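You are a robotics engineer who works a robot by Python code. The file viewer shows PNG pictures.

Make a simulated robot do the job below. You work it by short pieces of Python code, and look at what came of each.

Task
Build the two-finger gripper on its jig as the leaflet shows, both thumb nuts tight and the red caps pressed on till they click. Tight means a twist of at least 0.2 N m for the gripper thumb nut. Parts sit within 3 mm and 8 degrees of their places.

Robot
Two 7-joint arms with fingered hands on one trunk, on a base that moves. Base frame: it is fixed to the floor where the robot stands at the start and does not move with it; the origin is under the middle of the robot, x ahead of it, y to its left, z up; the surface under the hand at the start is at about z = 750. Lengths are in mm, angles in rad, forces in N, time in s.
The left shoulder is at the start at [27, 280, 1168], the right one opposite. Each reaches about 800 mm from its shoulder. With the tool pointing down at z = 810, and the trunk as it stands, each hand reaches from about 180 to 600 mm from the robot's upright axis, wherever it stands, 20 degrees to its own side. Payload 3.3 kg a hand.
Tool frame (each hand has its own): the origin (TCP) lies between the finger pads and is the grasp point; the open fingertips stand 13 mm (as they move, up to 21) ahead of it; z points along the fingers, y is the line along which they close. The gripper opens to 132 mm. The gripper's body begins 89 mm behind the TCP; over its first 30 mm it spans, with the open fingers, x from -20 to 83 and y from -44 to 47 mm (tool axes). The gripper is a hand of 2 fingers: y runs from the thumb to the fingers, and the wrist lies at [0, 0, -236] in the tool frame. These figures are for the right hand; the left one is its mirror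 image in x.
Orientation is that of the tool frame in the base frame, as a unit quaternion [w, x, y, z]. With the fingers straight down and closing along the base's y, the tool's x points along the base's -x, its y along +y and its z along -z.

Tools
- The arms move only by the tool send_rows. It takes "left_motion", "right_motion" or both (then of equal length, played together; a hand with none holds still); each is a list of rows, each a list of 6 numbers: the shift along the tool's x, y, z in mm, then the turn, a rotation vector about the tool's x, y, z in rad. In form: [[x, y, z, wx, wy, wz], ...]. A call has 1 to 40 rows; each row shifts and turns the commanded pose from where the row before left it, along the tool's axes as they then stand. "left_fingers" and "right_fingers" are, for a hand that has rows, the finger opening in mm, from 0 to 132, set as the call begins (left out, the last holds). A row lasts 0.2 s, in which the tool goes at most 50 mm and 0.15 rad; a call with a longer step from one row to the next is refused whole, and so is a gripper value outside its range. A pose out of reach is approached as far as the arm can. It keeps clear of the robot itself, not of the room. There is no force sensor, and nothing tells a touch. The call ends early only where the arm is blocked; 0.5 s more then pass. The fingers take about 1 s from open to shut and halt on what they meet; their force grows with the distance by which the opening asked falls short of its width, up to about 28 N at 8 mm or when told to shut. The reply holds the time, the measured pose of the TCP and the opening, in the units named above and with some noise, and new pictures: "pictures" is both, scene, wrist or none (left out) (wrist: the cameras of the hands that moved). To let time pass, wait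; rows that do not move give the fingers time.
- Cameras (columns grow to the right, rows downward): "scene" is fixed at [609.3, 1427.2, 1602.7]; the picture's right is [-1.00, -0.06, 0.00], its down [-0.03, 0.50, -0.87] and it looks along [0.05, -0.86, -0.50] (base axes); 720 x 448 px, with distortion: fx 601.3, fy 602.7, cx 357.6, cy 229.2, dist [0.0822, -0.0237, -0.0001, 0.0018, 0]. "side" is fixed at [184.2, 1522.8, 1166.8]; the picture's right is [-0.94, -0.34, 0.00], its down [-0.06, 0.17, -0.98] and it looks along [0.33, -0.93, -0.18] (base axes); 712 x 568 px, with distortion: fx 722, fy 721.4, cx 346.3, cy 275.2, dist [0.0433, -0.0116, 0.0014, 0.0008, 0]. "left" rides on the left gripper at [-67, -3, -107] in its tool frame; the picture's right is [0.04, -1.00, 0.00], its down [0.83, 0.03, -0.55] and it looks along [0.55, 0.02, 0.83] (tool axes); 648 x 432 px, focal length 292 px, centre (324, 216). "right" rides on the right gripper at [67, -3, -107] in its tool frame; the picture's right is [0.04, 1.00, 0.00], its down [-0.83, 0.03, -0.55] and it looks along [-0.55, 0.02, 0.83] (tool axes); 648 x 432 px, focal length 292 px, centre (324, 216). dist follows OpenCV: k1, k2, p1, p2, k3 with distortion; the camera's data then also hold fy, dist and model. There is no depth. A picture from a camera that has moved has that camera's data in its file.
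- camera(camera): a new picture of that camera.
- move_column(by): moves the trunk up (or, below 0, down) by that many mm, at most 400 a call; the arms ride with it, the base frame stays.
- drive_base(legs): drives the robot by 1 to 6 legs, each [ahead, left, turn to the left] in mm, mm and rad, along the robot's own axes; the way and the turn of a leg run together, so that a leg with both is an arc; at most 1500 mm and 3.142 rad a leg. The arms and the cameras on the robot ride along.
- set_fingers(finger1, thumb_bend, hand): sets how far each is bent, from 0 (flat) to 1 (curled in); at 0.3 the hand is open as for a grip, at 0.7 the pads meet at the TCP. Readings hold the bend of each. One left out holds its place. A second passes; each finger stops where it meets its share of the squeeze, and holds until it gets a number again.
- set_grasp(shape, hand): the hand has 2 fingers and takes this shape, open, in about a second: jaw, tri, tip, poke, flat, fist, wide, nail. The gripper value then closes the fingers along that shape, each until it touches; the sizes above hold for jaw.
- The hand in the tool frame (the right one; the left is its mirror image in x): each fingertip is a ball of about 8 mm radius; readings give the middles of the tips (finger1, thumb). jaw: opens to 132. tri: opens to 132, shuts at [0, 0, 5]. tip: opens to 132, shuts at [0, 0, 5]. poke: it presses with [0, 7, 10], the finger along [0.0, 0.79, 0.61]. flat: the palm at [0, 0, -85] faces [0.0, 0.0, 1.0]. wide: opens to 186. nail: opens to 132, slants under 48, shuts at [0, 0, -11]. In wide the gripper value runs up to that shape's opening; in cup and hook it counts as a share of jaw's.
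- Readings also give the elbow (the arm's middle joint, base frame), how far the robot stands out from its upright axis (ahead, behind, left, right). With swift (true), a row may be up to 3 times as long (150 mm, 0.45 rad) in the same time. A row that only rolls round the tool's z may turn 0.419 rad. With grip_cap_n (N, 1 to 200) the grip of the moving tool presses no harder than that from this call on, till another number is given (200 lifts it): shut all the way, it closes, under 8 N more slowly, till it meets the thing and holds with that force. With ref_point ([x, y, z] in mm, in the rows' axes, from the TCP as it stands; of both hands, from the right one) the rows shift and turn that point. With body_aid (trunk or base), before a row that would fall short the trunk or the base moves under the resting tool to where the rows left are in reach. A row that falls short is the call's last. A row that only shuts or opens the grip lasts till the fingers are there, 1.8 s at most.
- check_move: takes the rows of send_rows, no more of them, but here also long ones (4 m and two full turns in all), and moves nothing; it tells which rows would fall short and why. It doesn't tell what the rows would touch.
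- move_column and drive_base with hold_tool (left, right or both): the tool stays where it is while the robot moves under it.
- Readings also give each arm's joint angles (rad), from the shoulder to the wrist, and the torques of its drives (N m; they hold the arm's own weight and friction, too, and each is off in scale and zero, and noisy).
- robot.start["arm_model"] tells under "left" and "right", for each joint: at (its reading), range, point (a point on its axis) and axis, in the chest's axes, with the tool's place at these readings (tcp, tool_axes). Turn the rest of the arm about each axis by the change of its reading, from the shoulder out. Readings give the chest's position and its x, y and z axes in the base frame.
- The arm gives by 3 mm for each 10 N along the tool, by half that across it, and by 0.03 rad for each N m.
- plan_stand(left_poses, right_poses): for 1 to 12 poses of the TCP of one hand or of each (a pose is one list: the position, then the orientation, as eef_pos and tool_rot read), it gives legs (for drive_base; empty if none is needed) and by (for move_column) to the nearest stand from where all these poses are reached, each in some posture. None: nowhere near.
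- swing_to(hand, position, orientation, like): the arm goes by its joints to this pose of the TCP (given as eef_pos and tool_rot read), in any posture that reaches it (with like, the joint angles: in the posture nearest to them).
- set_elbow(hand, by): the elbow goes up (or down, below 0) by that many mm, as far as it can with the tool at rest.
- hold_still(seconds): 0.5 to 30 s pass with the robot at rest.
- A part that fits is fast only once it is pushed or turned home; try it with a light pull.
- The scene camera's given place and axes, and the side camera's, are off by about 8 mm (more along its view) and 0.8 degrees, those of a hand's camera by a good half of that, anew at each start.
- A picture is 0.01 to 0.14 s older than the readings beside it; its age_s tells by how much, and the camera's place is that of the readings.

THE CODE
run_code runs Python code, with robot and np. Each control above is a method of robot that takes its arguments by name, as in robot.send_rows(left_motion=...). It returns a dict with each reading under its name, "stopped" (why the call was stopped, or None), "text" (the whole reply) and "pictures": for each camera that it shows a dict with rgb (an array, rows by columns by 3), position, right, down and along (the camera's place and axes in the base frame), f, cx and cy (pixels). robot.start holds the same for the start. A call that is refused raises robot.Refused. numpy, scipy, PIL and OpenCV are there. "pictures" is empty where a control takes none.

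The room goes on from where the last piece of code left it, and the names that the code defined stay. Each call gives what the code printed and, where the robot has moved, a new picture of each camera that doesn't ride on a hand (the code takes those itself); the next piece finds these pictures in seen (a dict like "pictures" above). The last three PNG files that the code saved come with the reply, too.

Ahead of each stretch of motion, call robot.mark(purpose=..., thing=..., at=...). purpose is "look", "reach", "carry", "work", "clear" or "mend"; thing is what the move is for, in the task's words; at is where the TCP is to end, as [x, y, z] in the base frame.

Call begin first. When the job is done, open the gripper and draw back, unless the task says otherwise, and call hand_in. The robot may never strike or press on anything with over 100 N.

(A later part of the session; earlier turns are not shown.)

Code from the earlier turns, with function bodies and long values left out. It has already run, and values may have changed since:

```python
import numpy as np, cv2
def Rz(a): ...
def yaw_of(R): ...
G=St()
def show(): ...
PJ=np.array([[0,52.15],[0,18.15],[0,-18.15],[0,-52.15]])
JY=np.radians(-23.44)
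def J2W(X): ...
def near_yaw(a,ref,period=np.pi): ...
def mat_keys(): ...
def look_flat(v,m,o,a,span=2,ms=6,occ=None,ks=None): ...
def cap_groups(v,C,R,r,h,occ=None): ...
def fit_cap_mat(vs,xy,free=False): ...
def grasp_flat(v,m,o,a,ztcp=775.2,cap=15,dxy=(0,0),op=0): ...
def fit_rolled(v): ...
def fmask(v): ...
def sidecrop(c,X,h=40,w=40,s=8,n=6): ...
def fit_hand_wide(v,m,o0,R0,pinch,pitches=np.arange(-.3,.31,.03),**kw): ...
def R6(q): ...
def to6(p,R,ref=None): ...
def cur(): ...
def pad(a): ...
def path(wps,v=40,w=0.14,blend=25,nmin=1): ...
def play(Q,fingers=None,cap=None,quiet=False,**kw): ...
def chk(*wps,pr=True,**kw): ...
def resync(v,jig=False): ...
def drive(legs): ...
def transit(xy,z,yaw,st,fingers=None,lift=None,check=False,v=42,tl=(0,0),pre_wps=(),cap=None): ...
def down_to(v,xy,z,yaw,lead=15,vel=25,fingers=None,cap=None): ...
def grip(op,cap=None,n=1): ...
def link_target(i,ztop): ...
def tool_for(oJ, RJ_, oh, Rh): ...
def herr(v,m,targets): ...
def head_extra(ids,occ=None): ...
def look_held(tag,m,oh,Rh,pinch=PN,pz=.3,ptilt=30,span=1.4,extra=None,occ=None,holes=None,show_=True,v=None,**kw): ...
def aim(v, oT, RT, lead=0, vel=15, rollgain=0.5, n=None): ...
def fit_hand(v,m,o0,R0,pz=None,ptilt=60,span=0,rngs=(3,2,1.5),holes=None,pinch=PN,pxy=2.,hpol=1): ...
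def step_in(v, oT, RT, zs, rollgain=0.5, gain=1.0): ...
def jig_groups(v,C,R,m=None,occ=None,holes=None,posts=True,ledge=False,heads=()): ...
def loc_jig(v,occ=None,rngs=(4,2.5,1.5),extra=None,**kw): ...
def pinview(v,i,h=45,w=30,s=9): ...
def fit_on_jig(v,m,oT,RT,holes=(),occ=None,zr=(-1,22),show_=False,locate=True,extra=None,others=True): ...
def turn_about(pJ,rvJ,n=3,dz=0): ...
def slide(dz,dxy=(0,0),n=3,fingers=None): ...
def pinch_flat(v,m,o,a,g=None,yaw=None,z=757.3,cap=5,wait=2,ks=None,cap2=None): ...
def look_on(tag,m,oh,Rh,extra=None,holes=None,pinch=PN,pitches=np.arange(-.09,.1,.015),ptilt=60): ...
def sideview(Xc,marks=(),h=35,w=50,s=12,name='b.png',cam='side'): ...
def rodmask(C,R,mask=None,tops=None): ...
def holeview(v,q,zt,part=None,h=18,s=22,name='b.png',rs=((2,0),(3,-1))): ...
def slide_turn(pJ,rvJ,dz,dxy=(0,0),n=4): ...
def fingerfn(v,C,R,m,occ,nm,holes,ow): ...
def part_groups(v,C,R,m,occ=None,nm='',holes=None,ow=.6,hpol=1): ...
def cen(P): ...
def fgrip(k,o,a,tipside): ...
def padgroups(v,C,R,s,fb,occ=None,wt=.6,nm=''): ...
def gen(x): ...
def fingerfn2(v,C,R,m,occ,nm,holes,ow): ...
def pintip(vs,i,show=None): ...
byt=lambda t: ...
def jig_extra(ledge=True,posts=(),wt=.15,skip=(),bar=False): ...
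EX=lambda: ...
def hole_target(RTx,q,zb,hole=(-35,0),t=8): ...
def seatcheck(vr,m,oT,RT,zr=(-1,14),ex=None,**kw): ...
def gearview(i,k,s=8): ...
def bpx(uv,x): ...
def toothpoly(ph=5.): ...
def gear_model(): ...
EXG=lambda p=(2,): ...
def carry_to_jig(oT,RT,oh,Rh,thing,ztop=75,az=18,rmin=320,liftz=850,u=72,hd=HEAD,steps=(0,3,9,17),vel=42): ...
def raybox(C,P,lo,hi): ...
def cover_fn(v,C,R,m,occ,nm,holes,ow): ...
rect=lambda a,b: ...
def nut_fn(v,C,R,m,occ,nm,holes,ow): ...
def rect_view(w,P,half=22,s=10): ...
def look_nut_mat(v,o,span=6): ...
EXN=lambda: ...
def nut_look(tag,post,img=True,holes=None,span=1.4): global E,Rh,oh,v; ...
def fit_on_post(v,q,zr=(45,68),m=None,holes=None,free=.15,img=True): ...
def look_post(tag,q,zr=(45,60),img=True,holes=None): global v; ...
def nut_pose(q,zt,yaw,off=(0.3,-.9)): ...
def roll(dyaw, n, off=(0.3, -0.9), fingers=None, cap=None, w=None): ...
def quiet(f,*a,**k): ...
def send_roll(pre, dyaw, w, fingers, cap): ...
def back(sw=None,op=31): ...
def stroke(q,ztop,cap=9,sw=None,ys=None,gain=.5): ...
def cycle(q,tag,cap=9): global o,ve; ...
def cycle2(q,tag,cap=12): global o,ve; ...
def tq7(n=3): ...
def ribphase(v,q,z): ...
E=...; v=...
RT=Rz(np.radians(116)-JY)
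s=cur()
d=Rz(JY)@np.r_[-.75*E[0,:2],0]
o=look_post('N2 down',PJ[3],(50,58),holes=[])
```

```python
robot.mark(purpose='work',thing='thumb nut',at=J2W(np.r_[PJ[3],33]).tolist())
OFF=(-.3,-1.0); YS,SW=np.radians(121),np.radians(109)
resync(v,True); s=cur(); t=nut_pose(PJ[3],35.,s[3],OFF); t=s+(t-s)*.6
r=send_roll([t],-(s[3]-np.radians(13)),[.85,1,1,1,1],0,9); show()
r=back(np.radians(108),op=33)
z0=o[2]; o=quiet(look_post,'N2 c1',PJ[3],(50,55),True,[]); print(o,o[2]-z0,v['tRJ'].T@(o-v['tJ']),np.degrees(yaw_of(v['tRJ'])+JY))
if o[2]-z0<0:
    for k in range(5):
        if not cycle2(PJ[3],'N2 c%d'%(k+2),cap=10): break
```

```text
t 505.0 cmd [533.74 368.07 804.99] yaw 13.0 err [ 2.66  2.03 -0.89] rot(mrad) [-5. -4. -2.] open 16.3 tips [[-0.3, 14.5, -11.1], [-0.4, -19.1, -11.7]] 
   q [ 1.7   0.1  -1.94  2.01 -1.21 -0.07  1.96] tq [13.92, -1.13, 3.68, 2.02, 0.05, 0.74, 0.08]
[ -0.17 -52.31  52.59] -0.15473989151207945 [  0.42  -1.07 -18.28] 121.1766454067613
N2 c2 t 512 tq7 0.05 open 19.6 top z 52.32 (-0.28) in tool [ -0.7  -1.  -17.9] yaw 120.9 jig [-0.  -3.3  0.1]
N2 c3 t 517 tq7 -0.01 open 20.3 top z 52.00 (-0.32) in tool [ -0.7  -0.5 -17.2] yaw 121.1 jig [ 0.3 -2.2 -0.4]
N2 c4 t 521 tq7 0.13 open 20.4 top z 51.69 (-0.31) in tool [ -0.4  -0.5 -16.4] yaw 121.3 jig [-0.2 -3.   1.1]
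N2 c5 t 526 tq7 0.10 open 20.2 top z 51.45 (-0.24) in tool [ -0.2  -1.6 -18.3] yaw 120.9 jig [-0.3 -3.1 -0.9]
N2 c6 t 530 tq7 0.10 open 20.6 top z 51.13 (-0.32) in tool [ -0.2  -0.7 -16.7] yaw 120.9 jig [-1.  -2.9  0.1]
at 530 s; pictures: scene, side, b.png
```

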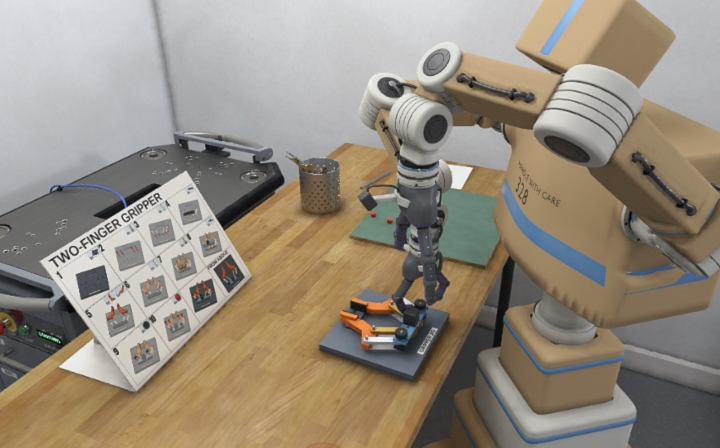

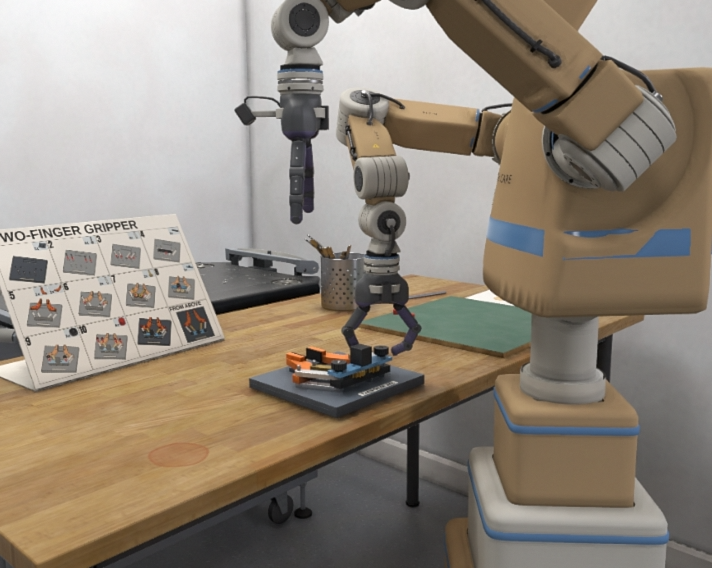

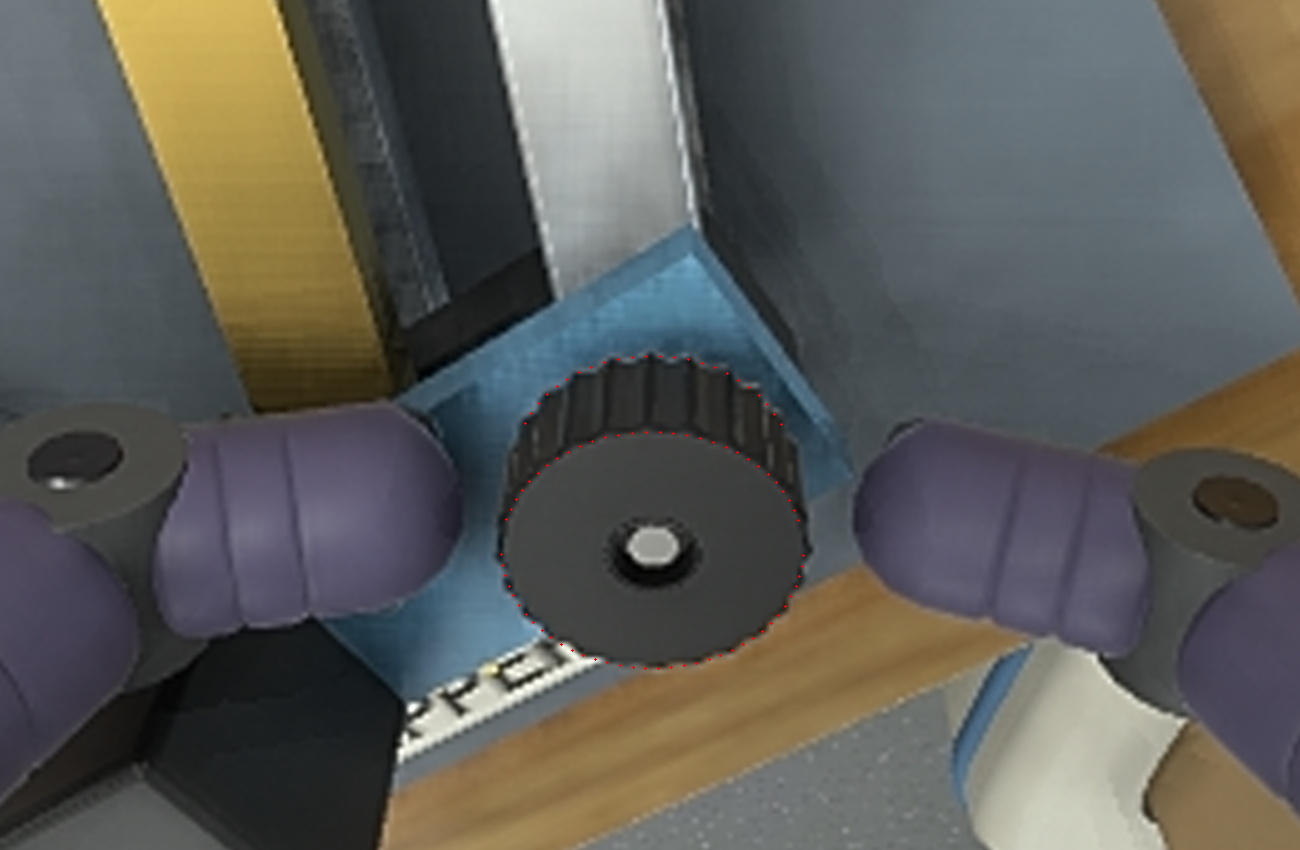

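```python
def stroke(q,ztop,cap=9,sw=None,ys=None,gain=.5,zmin=32.0):
    resync(v,True); t=nut_pose(q,max(ztop-17.9,zmin),YS if ys is None else ys,OFF); s=cur(); t=s+(t-s)*gain
    return send_roll([t,t,t],-(sw or SW),[.85,1,1,1,1] if (sw or SW)>1.5 else [1]*int(np.ceil((sw or SW)/.3)),0,cap)
for k in range(9):
    if o[2]<48.85: break
    if not cycle2(PJ[3],'N2 c%d'%(k+7),cap=10): break
```

```text
N2 c7 t 535 tq7 0.10 open 19.4 top z 50.87 (-0.26) in tool [ -1.1  -0.8 -17.4] yaw 121.0 jig [-0.4 -2.6  0.3]
N2 c8 t 539 tq7 -0.03 open 20.2 top z 50.63 (-0.23) in tool [ -0.6  -0.1 -18. ] yaw 121.0 jig [ 0.  -2.8  0. ]
N2 c9 t 544 tq7 0.00 open 19.7 top z 50.36 (-0.27) in tool [ -0.   -1.3 -16.9] yaw 120.9 jig [ 0.5 -2.8  0.1]
N2 c10 t 549 tq7 0.08 open 19.2 top z 50.07 (-0.29) in tool [ -0.5  -1.1 -17.1] yaw 121.2 jig [ 1.2 -3.3 -0.4]
N2 c11 t 553 tq7 0.12 open 20.6 top z 49.81 (-0.26) in tool [  0.3  -0.8 -16.7] yaw 120.8 jig [-0.5 -2.5  0.1]
N2 c12 t 558 tq7 0.09 open 14.5 top z 49.49 (-0.32) in tool [ -4.    0.1 -16.9] yaw 121.0 jig [ 0.1 -2.8  0.4]
at 558 s; pictures: scene, side, b.png
```

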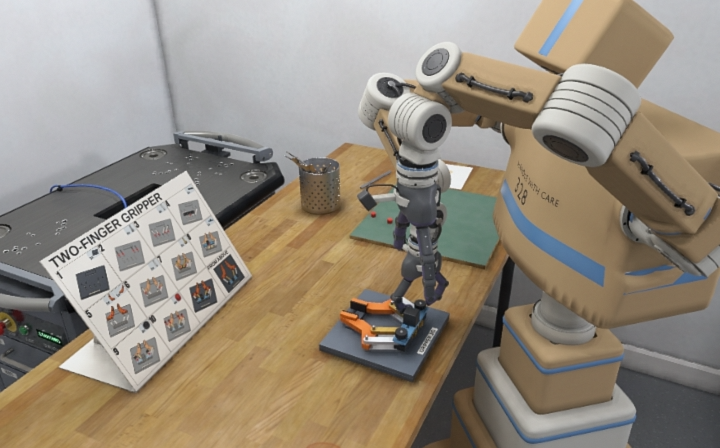

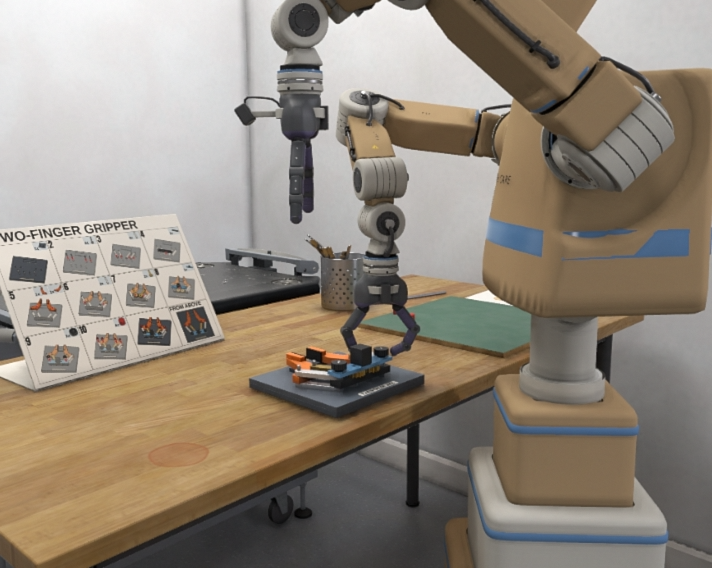

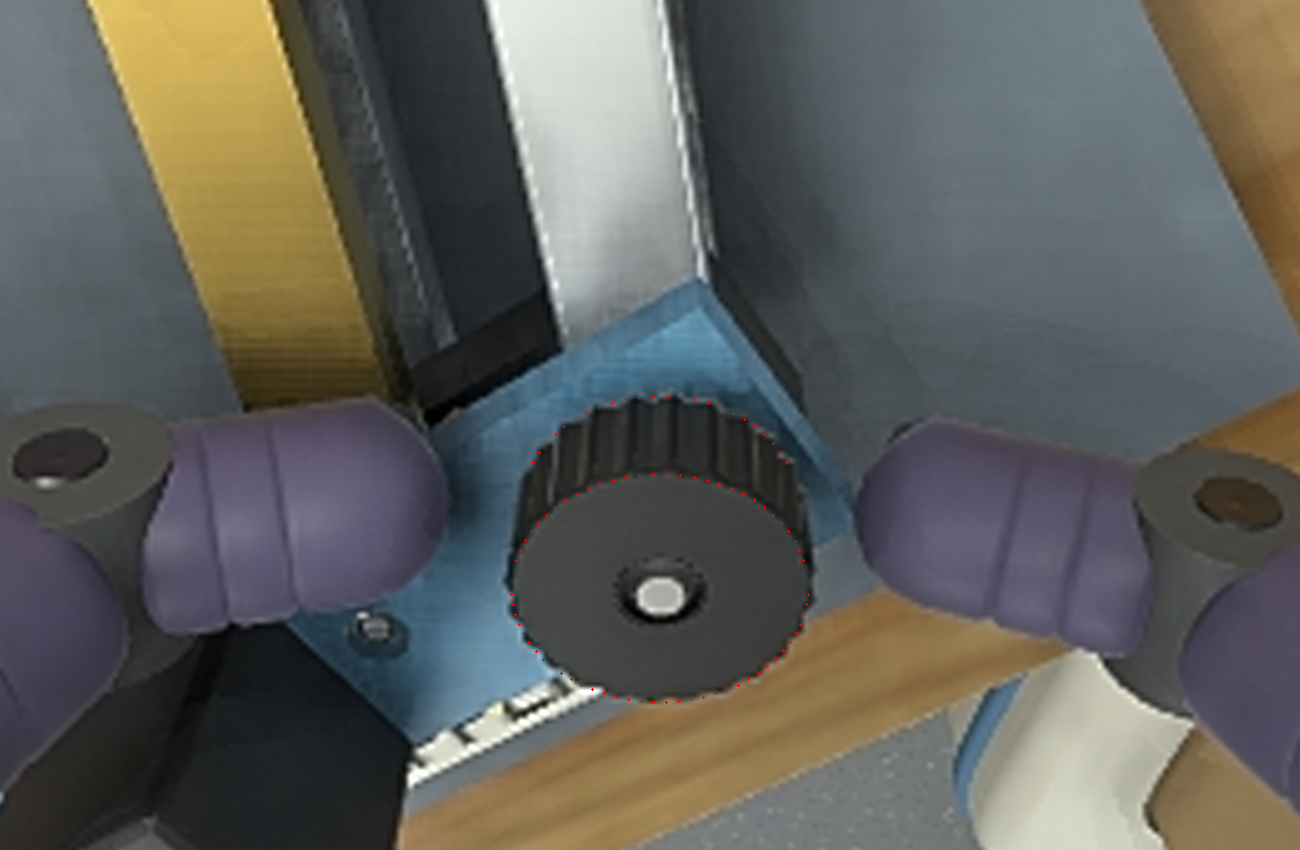

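```python
print('time',G.last['time_s'],'last view',G.views[-1]['tag'],'opening',G.last['right_opening'],G.last['right_eef_pos'],G.last['right_joint torques'])
o=look_post('N2 check',PJ[3],(47.5,52),True,[])
print('in tool',v['tRJ'].T@(o-v['tJ']),'yaw',np.degrees(yaw_of(v['tRJ'])+JY),'jig',(v['CJ']-v['C0']).round(2),'cmd',cur())
for w in G.views[-5:]: print(w['tag'],w['mp'],w['cp'].round(1),w['q'])
print(OFF,np.degrees([YS,SW]))
```

```text
time 557.7 last view N2 c12 opening 33.9 [537.5, 365.3, 801.6] [15.2, -1.02, 3.67, 0.62, -0.33, -0.03, 0.12]
e-x n12 +0.04/0.12  e+y n3 +0.20/0.04  e-y n32 +0.02/0.12  ledge n7 +0.18/0.19  pl0 n8 +1.33/0.09  pl1 n9 +0.56/0.13  pl5 n45 -0.13/0.29  pl6 n53 +0.20/0.29  pl7 n24 +0.54/0.64  pl8 n48 -0.25/0.41  pl9 n29 +0.70/0.28  pl10 n44 -0.17/0.68  pl11 n10 -0.83/0.41
jig fit d [ 0.1  -2.78  0.41  5.26 -0.39 -3.89] sd [0.18 0.14 0.12 0.9  1.08 0.59] 
  tcpJ [  3.18 -54.52  32.57] tool-cmd [ 2.92 -2.9   0.02] [ 4.2 -5.3  0.9]
near n30 -0.01/0.19  far n36 -0.06/0.51  foot n24 -0.31/0.62
on post: top z 49.49 dxy [-0.15 -0.14] tilt [6. 1.] sd 0.17 in tool [ -4.03   0.07 -16.92]
in tool [ -4.03   0.07 -16.92] yaw 120.95631830138224 jig [ 0.1  -2.78  0.41] cmd [534.02 366.3  802.54   2.11  -0.    -0.  ]
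N2 c9 [533.8 368.3 802.8] [534.6 366.1 802.7] [ 1.81  0.05 -2.08  2.04 -1.04 -0.03  0.11]
N2 c10 [533.7 368.8 802.9] [534.  366.1 803. ] [ 1.81  0.05 -2.08  2.04 -1.04 -0.03  0.11]
N2 c11 [535.  367.7 802.3] [534.2 365.9 802.6] [ 1.81  0.05 -2.08  2.03 -1.04 -0.02  0.1 ]
N2 c12 [537.5 365.3 801.6] [534.  366.3 802.5] [ 1.8   0.06 -2.09  2.04 -1.04 -0.04  0.1 ]
N2 check [537.5 365.3 801.6] [534.  366.3 802.5] [ 1.8   0.06 -2.09  2.04 -1.04 -0.04  0.1 ]
(-0.3, -1.0) [121. 109.]
at 558 s; pictures: b.png
```

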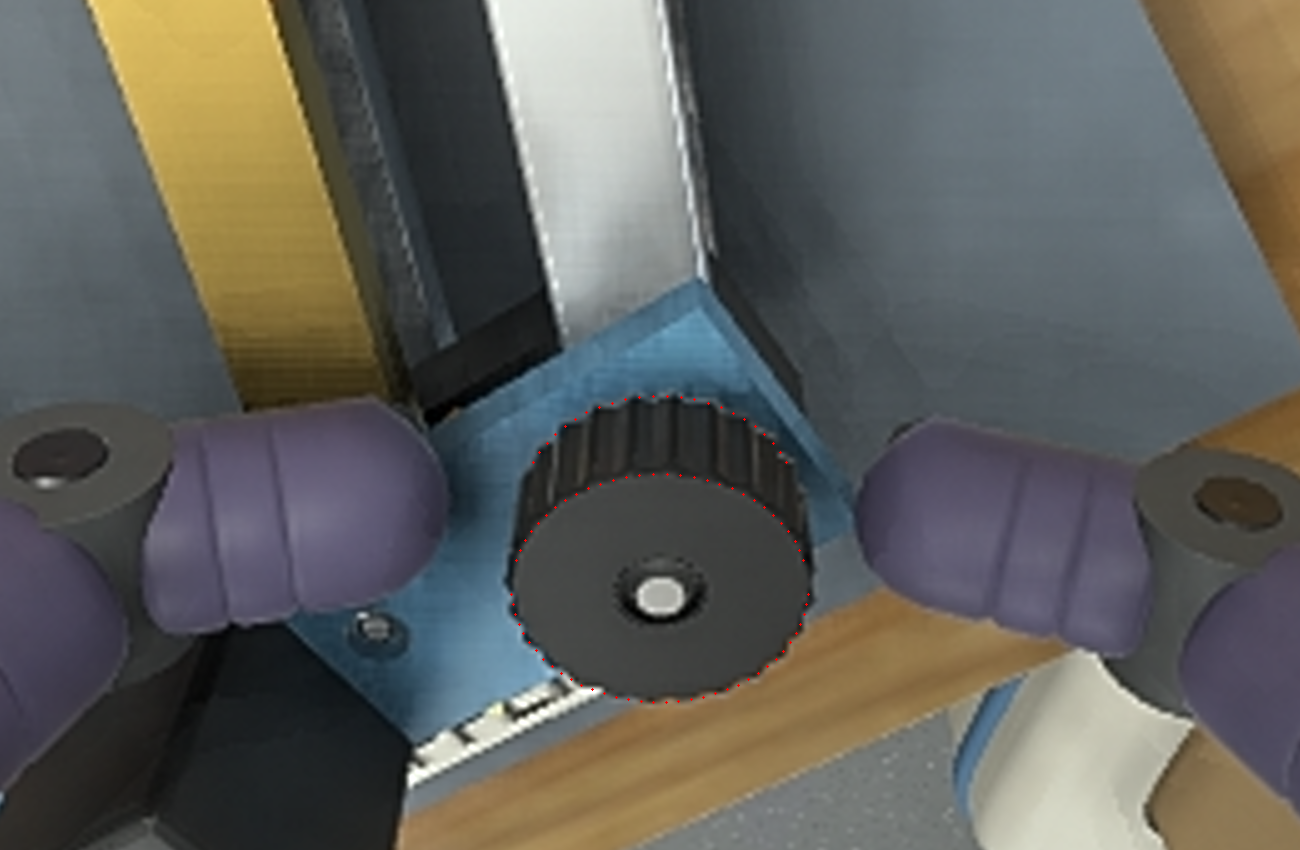

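```python
resync(v,True); s=cur(); t=nut_pose(PJ[3],32.6,np.radians(118),OFF); t=s+(t-s)*np.array([.75,.75,1,1,.75,.75])
play([s+(t-s)*.5,t])
o=quiet(look_post,'N2 centred',PJ[3],(47.5,52),True,[]); print(o,'in tool',v['tRJ'].T@(o-v['tJ']),'yaw',np.degrees(yaw_of(v['tRJ'])+JY),'jig',(v['CJ']-v['C0']).round(2))
```

```text
t 558.4 cmd [534.89 365.43 802.6 ] yaw 118.0 err [-2.09  4.77 -0.9 ] rot(mrad) [-6. -1.  3.] open 34.2 tips [[-0.8, 25.2, -10.7], [0.2, -25.5, -11.2]] 
   q [ 1.79  0.04 -2.08  2.03 -1.05 -0.04  0.16] tq [14.92, -0.19, 3.96, 0.89, -0.06, -0.09, 0.0]
[ -0.17 -52.29  49.53] in tool [  2.41  -1.06 -17.54] yaw 118.04824786044848 jig [ 0.58 -2.55  0.01]
at 558 s; pictures: scene, side, b.png
```

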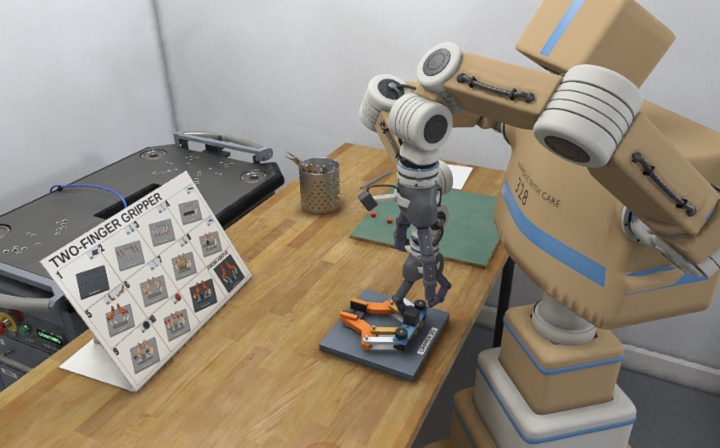

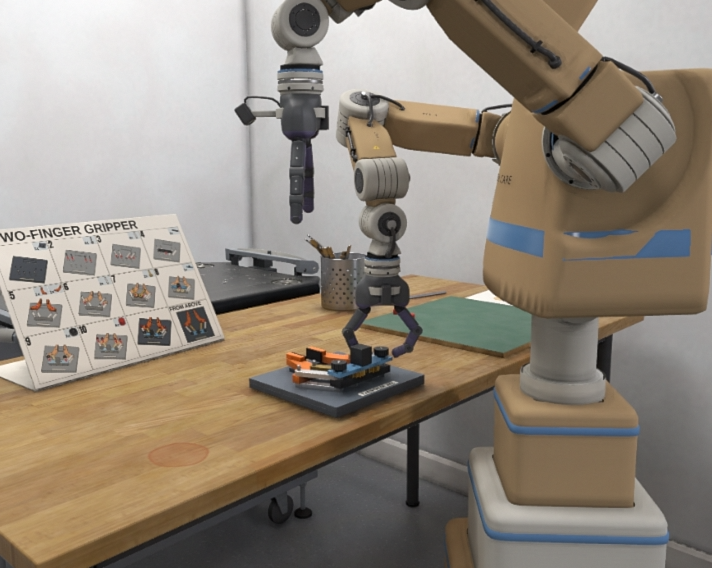

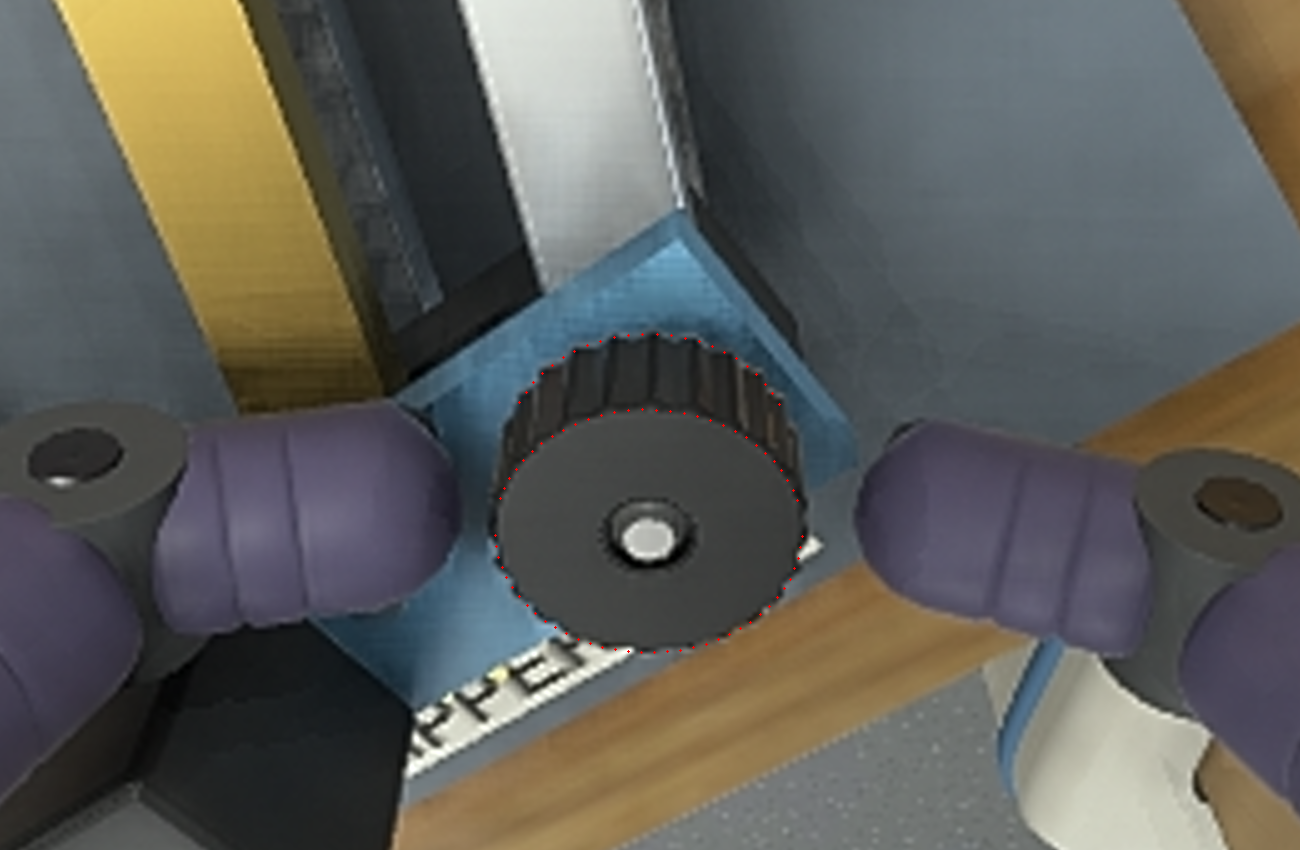

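```python
def cycle3(q,tag,cap=10,gain=.5):
    global o
    r=stroke(q,o[2],cap,gain=gain,zmin=32.9); tq=r['right_joint torques'][6]; opn=r['right_opening']
    if r['stopped']: return False
    if abs(tq-.04)>.14 or opn<17: print(tag,'torque',tq,'open',opn); show(); return False
    r=back(op=33)
    if r['stopped']: return False
    z0=o[2]; o=quiet(look_post,tag,q,(o[2]-2,o[2]+2),True,[]); tin=v['tRJ'].T@(o-v['tJ'])
    print(tag,'t %.0f tq7 %.2f open %.1f top z %.2f (%.2f) in tool'%(r['time_s'],tq,opn,o[2],o[2]-z0),tin.round(1),'yaw %.1f'%np.degrees(yaw_of(v['tRJ'])+JY),'jig',(v['CJ']-v['C0']).round(1))
    return o[2]-z0<-.15 and np.abs(tin[:2]-OFF).max()<2.5
YS,SW=np.radians(120),np.radians(107)
for k in range(3):
    if not cycle3(PJ[3],'N2 c%d'%(k+13),gain=.9 if k==0 else .5): break
```

```text
N2 c13 t 563 tq7 0.03 open 20.1 top z 49.31 (-0.22) in tool [ -0.3  -1.1 -17.2] yaw 120.0 jig [ 0.4 -2.4  0.4]
N2 c14 t 567 tq7 0.07 open 19.8 top z 49.11 (-0.20) in tool [ -0.3  -0.9 -15.9] yaw 120.0 jig [ 0.5 -3.3  0. ]
N2 c15 t 572 tq7 0.09 open 20.1 top z 48.86 (-0.25) in tool [  0.4  -0.3 -15.5] yaw 119.8 jig [ 0.2 -2.6  0.6]
at 572 s; pictures: scene, side, b.png
```

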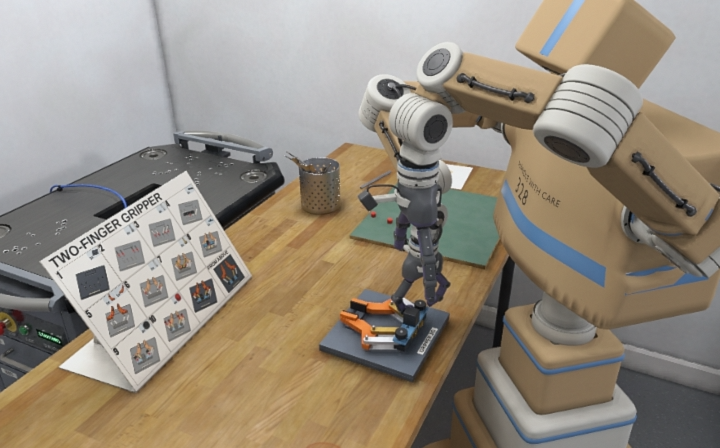

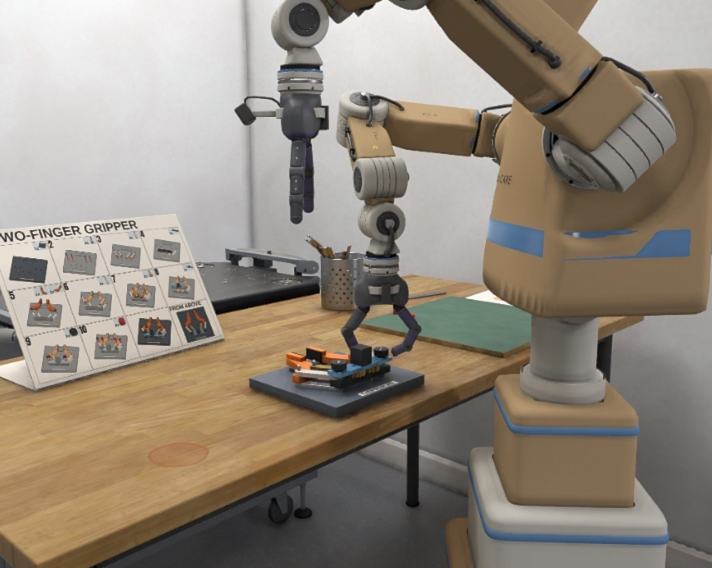

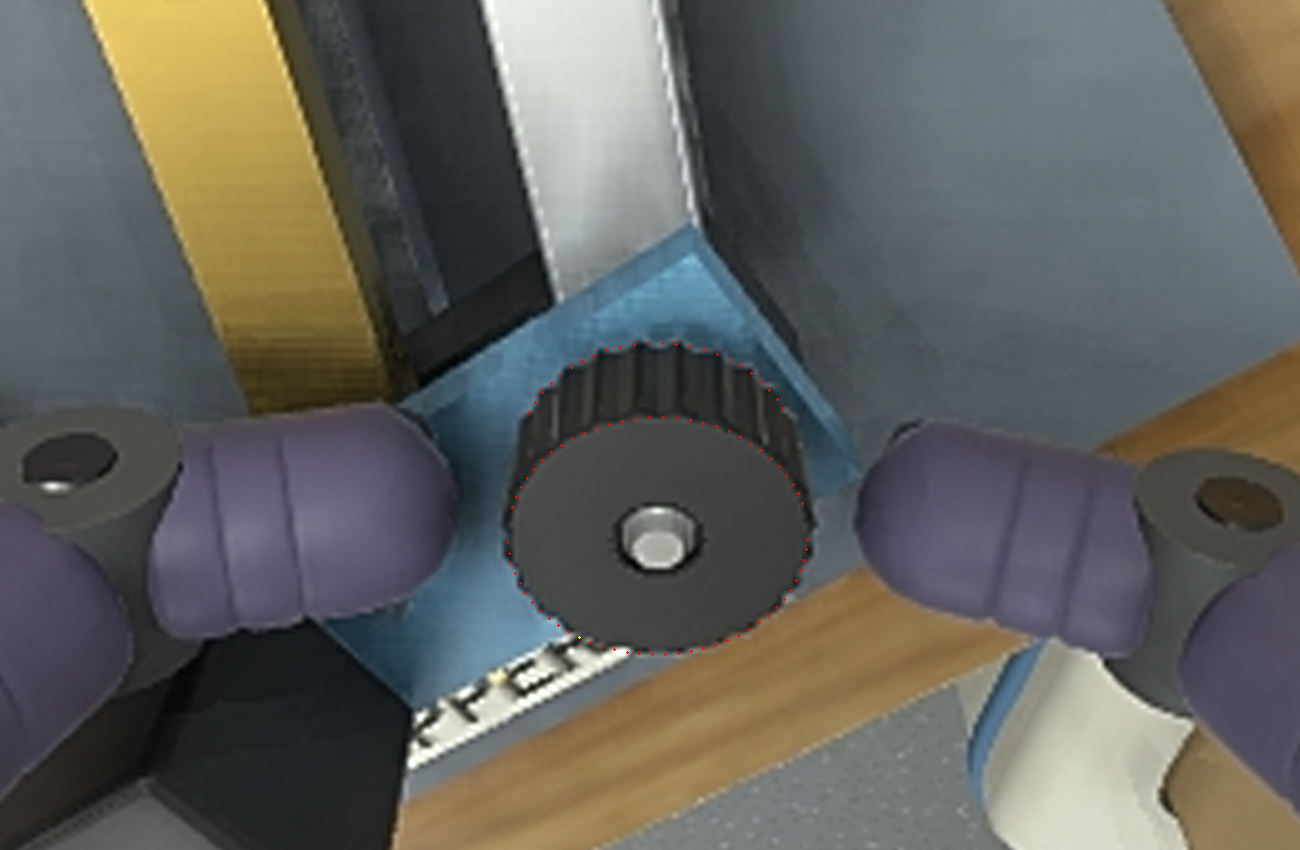

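```python
r=stroke(PJ[3],o[2],cap=22,sw=np.radians(50),ys=np.radians(119),gain=.7,zmin=32.4); show()
def tq_step(deg,tag,n=1):
    global o,ph
    if deg: r=send_roll([],-np.radians(deg),[1]*int(np.ceil(deg/14)),0,22); T=[r['right_joint torques'][6]]
    else: T=[G.last['right_joint torques'][6]]
    for _ in range(n): G.last=robot.hold_still(seconds=.5); T.append(G.last['right_joint torques'][6])
    o=quiet(look_post,tag,PJ[3],(47,52),True,[]); ph=ribphase(v,PJ[3],48.7)[0]
    print(tag,'tq7',T,'mean %.2f'%np.mean(T),'j5,j6',G.last['right_joint torques'][4:6],'open',G.last['right_opening'],'top %.2f'%o[2],'in tool',(v['tRJ'].T@(o-v['tJ'])).round(1),'rib %.1f'%ph,'yaw %.1f'%np.degrees(yaw_of(v['tRJ'])+JY),'jig',(v['CJ']-v['C0']).round(1))
    return np.mean(T)
t_=tq_step(0,'N2 t1')
```

```text
t 574.0 cmd [533.94 367.18 802.67] yaw 69.2 err [ 0.86  2.12 -1.17] rot(mrad) [-3.  1.  2.] open 16.5 tips [[0.4, 14.3, -11.6], [1.3, -17.5, -12.0]] 
   q [ 1.74  0.08 -2.    2.03 -1.13 -0.06  0.99] tq [15.72, 0.06, 4.9, 0.99, 0.22, 0.11, 0.16]
N2 t1 tq7 [0.16, 0.15] mean 0.15 j5,j6 [0.29, 0.01] open 16.5 top 48.75 in tool [ -0.3  -1.4 -17.1] rib 14.9 yaw 69.3 jig [-1.3 -2.9 -0.2]
at 574 s; pictures: scene, side, b.png
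```

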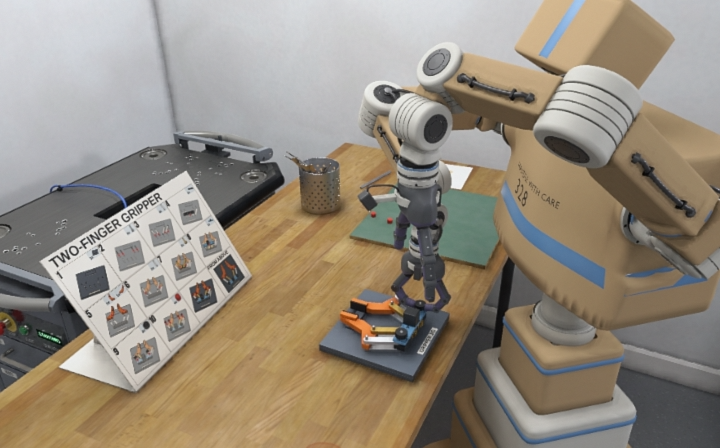

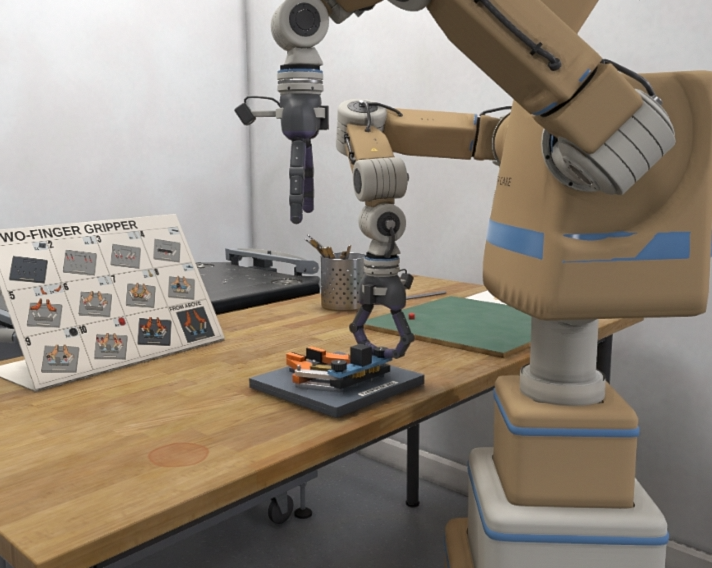

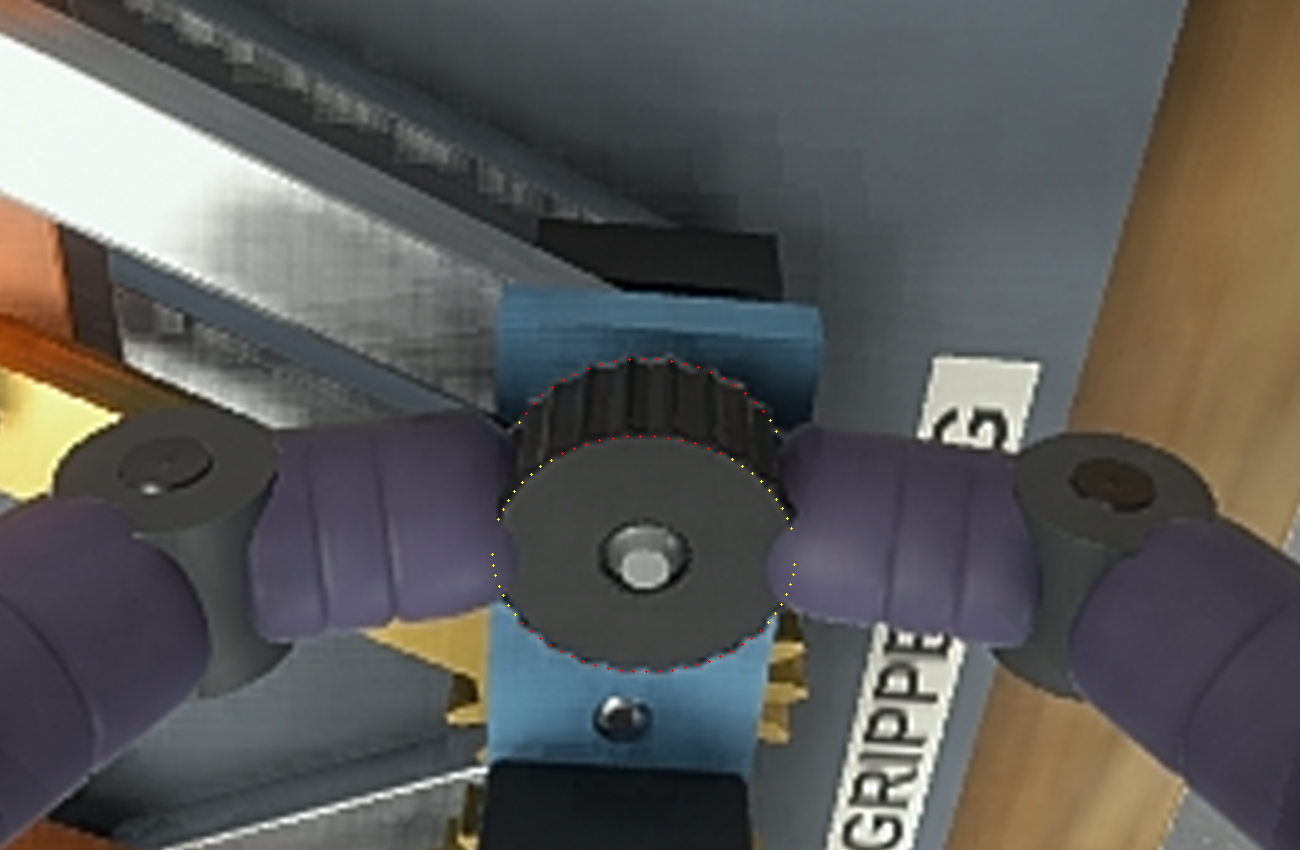

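```python
t_=tq_step(26,'N2 t2')
if t_<.34 and G.last['right_opening']>13: t_=tq_step(14,'N2 t3',2)
```

```text
N2 t2 tq7 [0.21, 0.19] mean 0.20 j5,j6 [0.34, 0.02] open 16.4 top 48.83 in tool [ -0.4  -1.3 -16.9] rib 6.2 yaw 43.6 jig [-0.7 -2.6  0. ]
N2 t3 tq7 [0.27, 0.27, 0.31] mean 0.28 j5,j6 [0.37, 0.0] open 16.4 top 48.68 in tool [ -0.4  -1.3 -16.8] rib 9.6 yaw 29.7 jig [-2.3 -2.2  0.2]
at 577 s; pictures: scene, side, b.png
```

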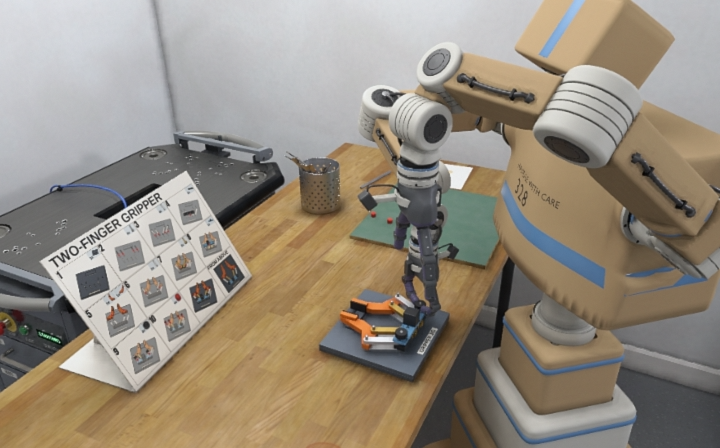

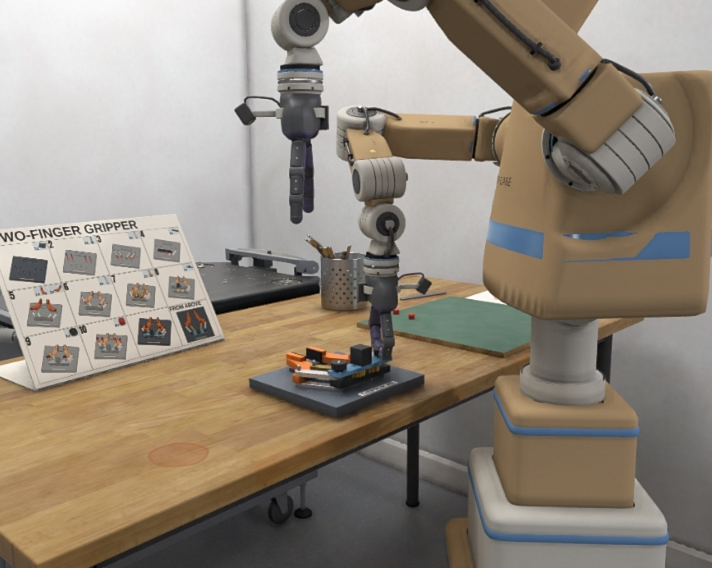

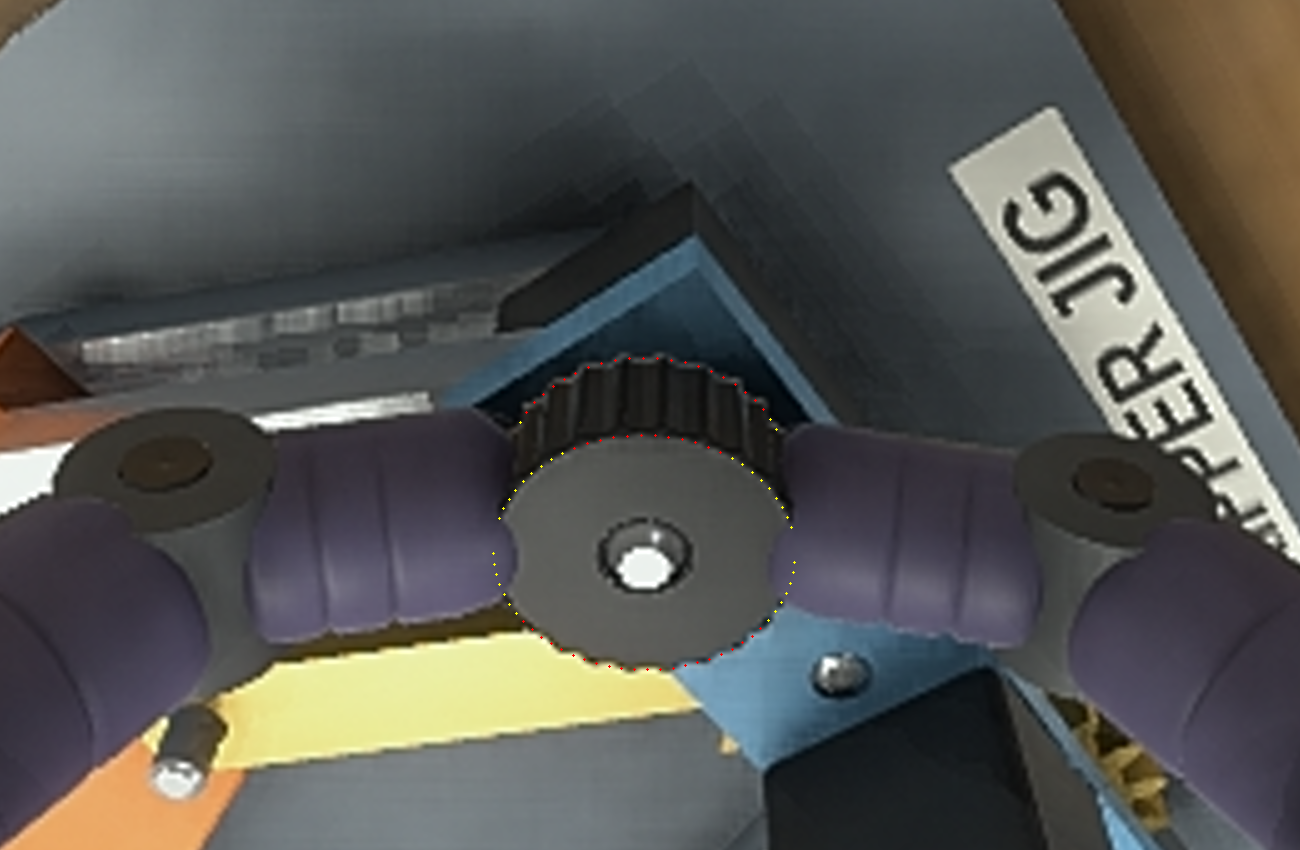

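```python
t_=tq_step(15.5,'N2 t4',2)
```

```text
N2 t4 tq7 [0.38, 0.32, 0.35] mean 0.35 j5,j6 [0.43, 0.04] open 16.4 top 48.44 in tool [ -0.5  -1.2 -16.7] rib 12.8 yaw 14.3 jig [-2.  -1.9 -0.3]
at 579 s; pictures: scene, side, b.png
```

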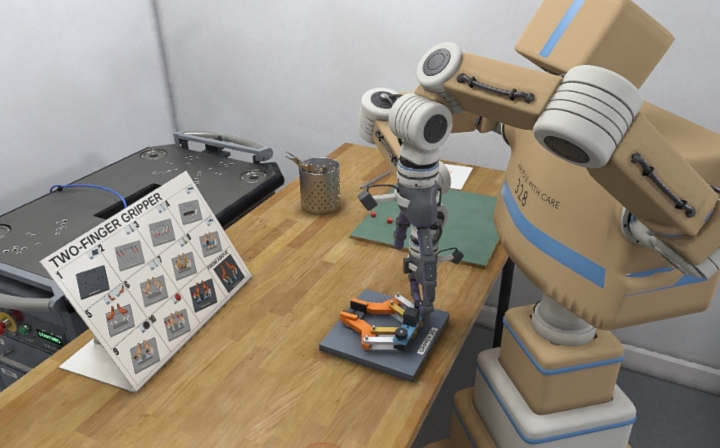

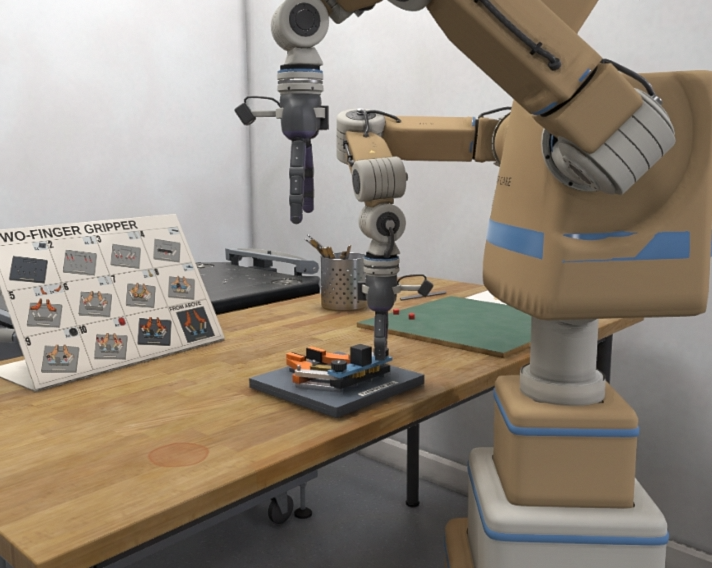

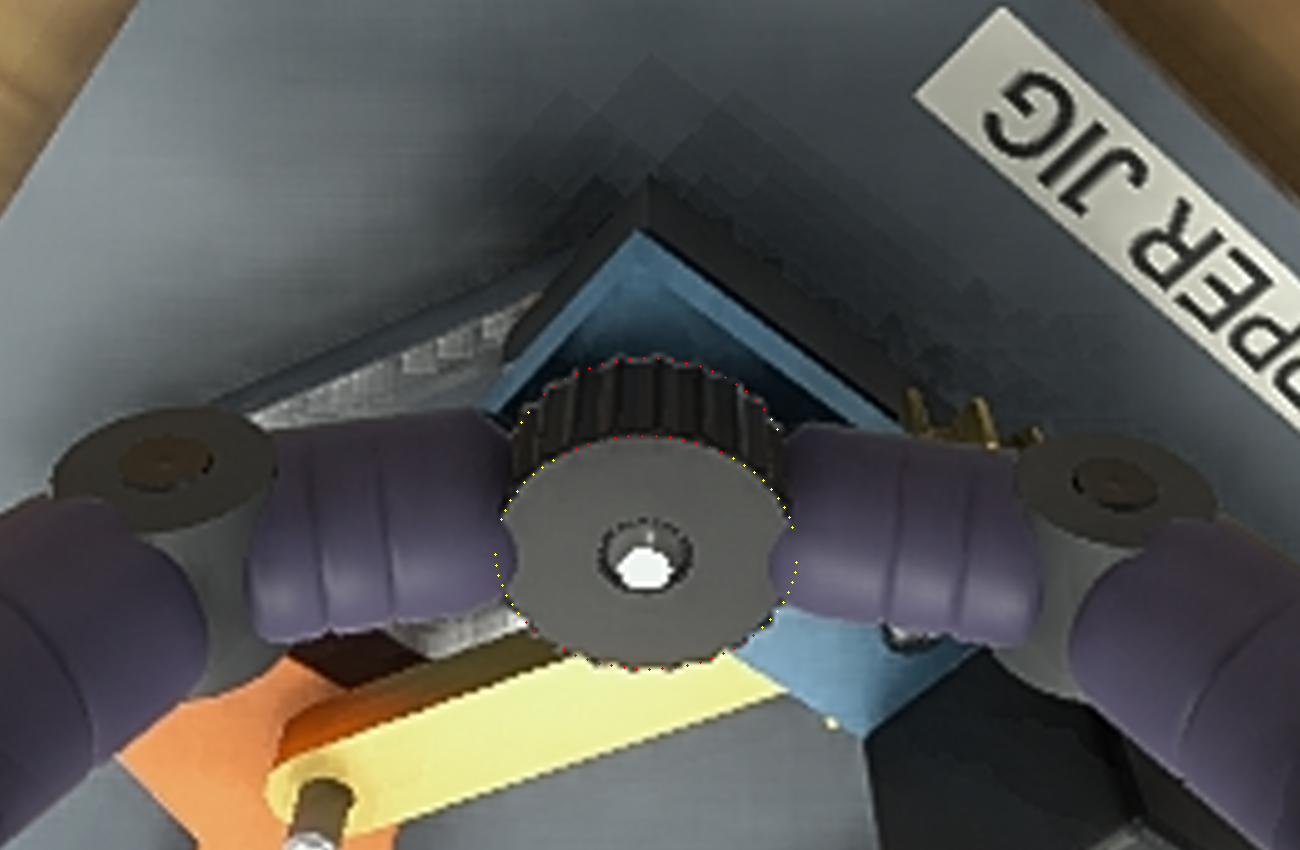

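```python
ph0=ph; resync(v,True); r=back(np.radians(52),op=31)
o=quiet(look_post,'N2 b17',PJ[3],(47,52),True,[]); ph1=ribphase(v,PJ[3],48.7)[0]; print('let go: rib',ph0,ph1,o,(v['tRJ'].T@(o-v['tJ'])).round(1),'free tq7',r['right_joint torques'][6])
r=stroke(PJ[3],o[2],cap=22,sw=np.radians(24),ys=G.yaw,gain=.6,zmin=32.4); t_=tq_step(0,'N2 t5',2)
```

```text
let go: rib 12.778619526938115 10.550593295865061 [ -0.23 -52.04  48.77] [ -0.5  -1.6 -16.6] free tq7 0.04
N2 t5 tq7 [0.27, 0.23, 0.27] mean 0.26 j5,j6 [-0.27, -0.54] open 20.0 top 48.69 in tool [ -0.1  -0.8 -16.7] rib 9.8 yaw 42.2 jig [-1.3 -2.   0.8]
at 584 s; pictures: scene, side, b.png
```

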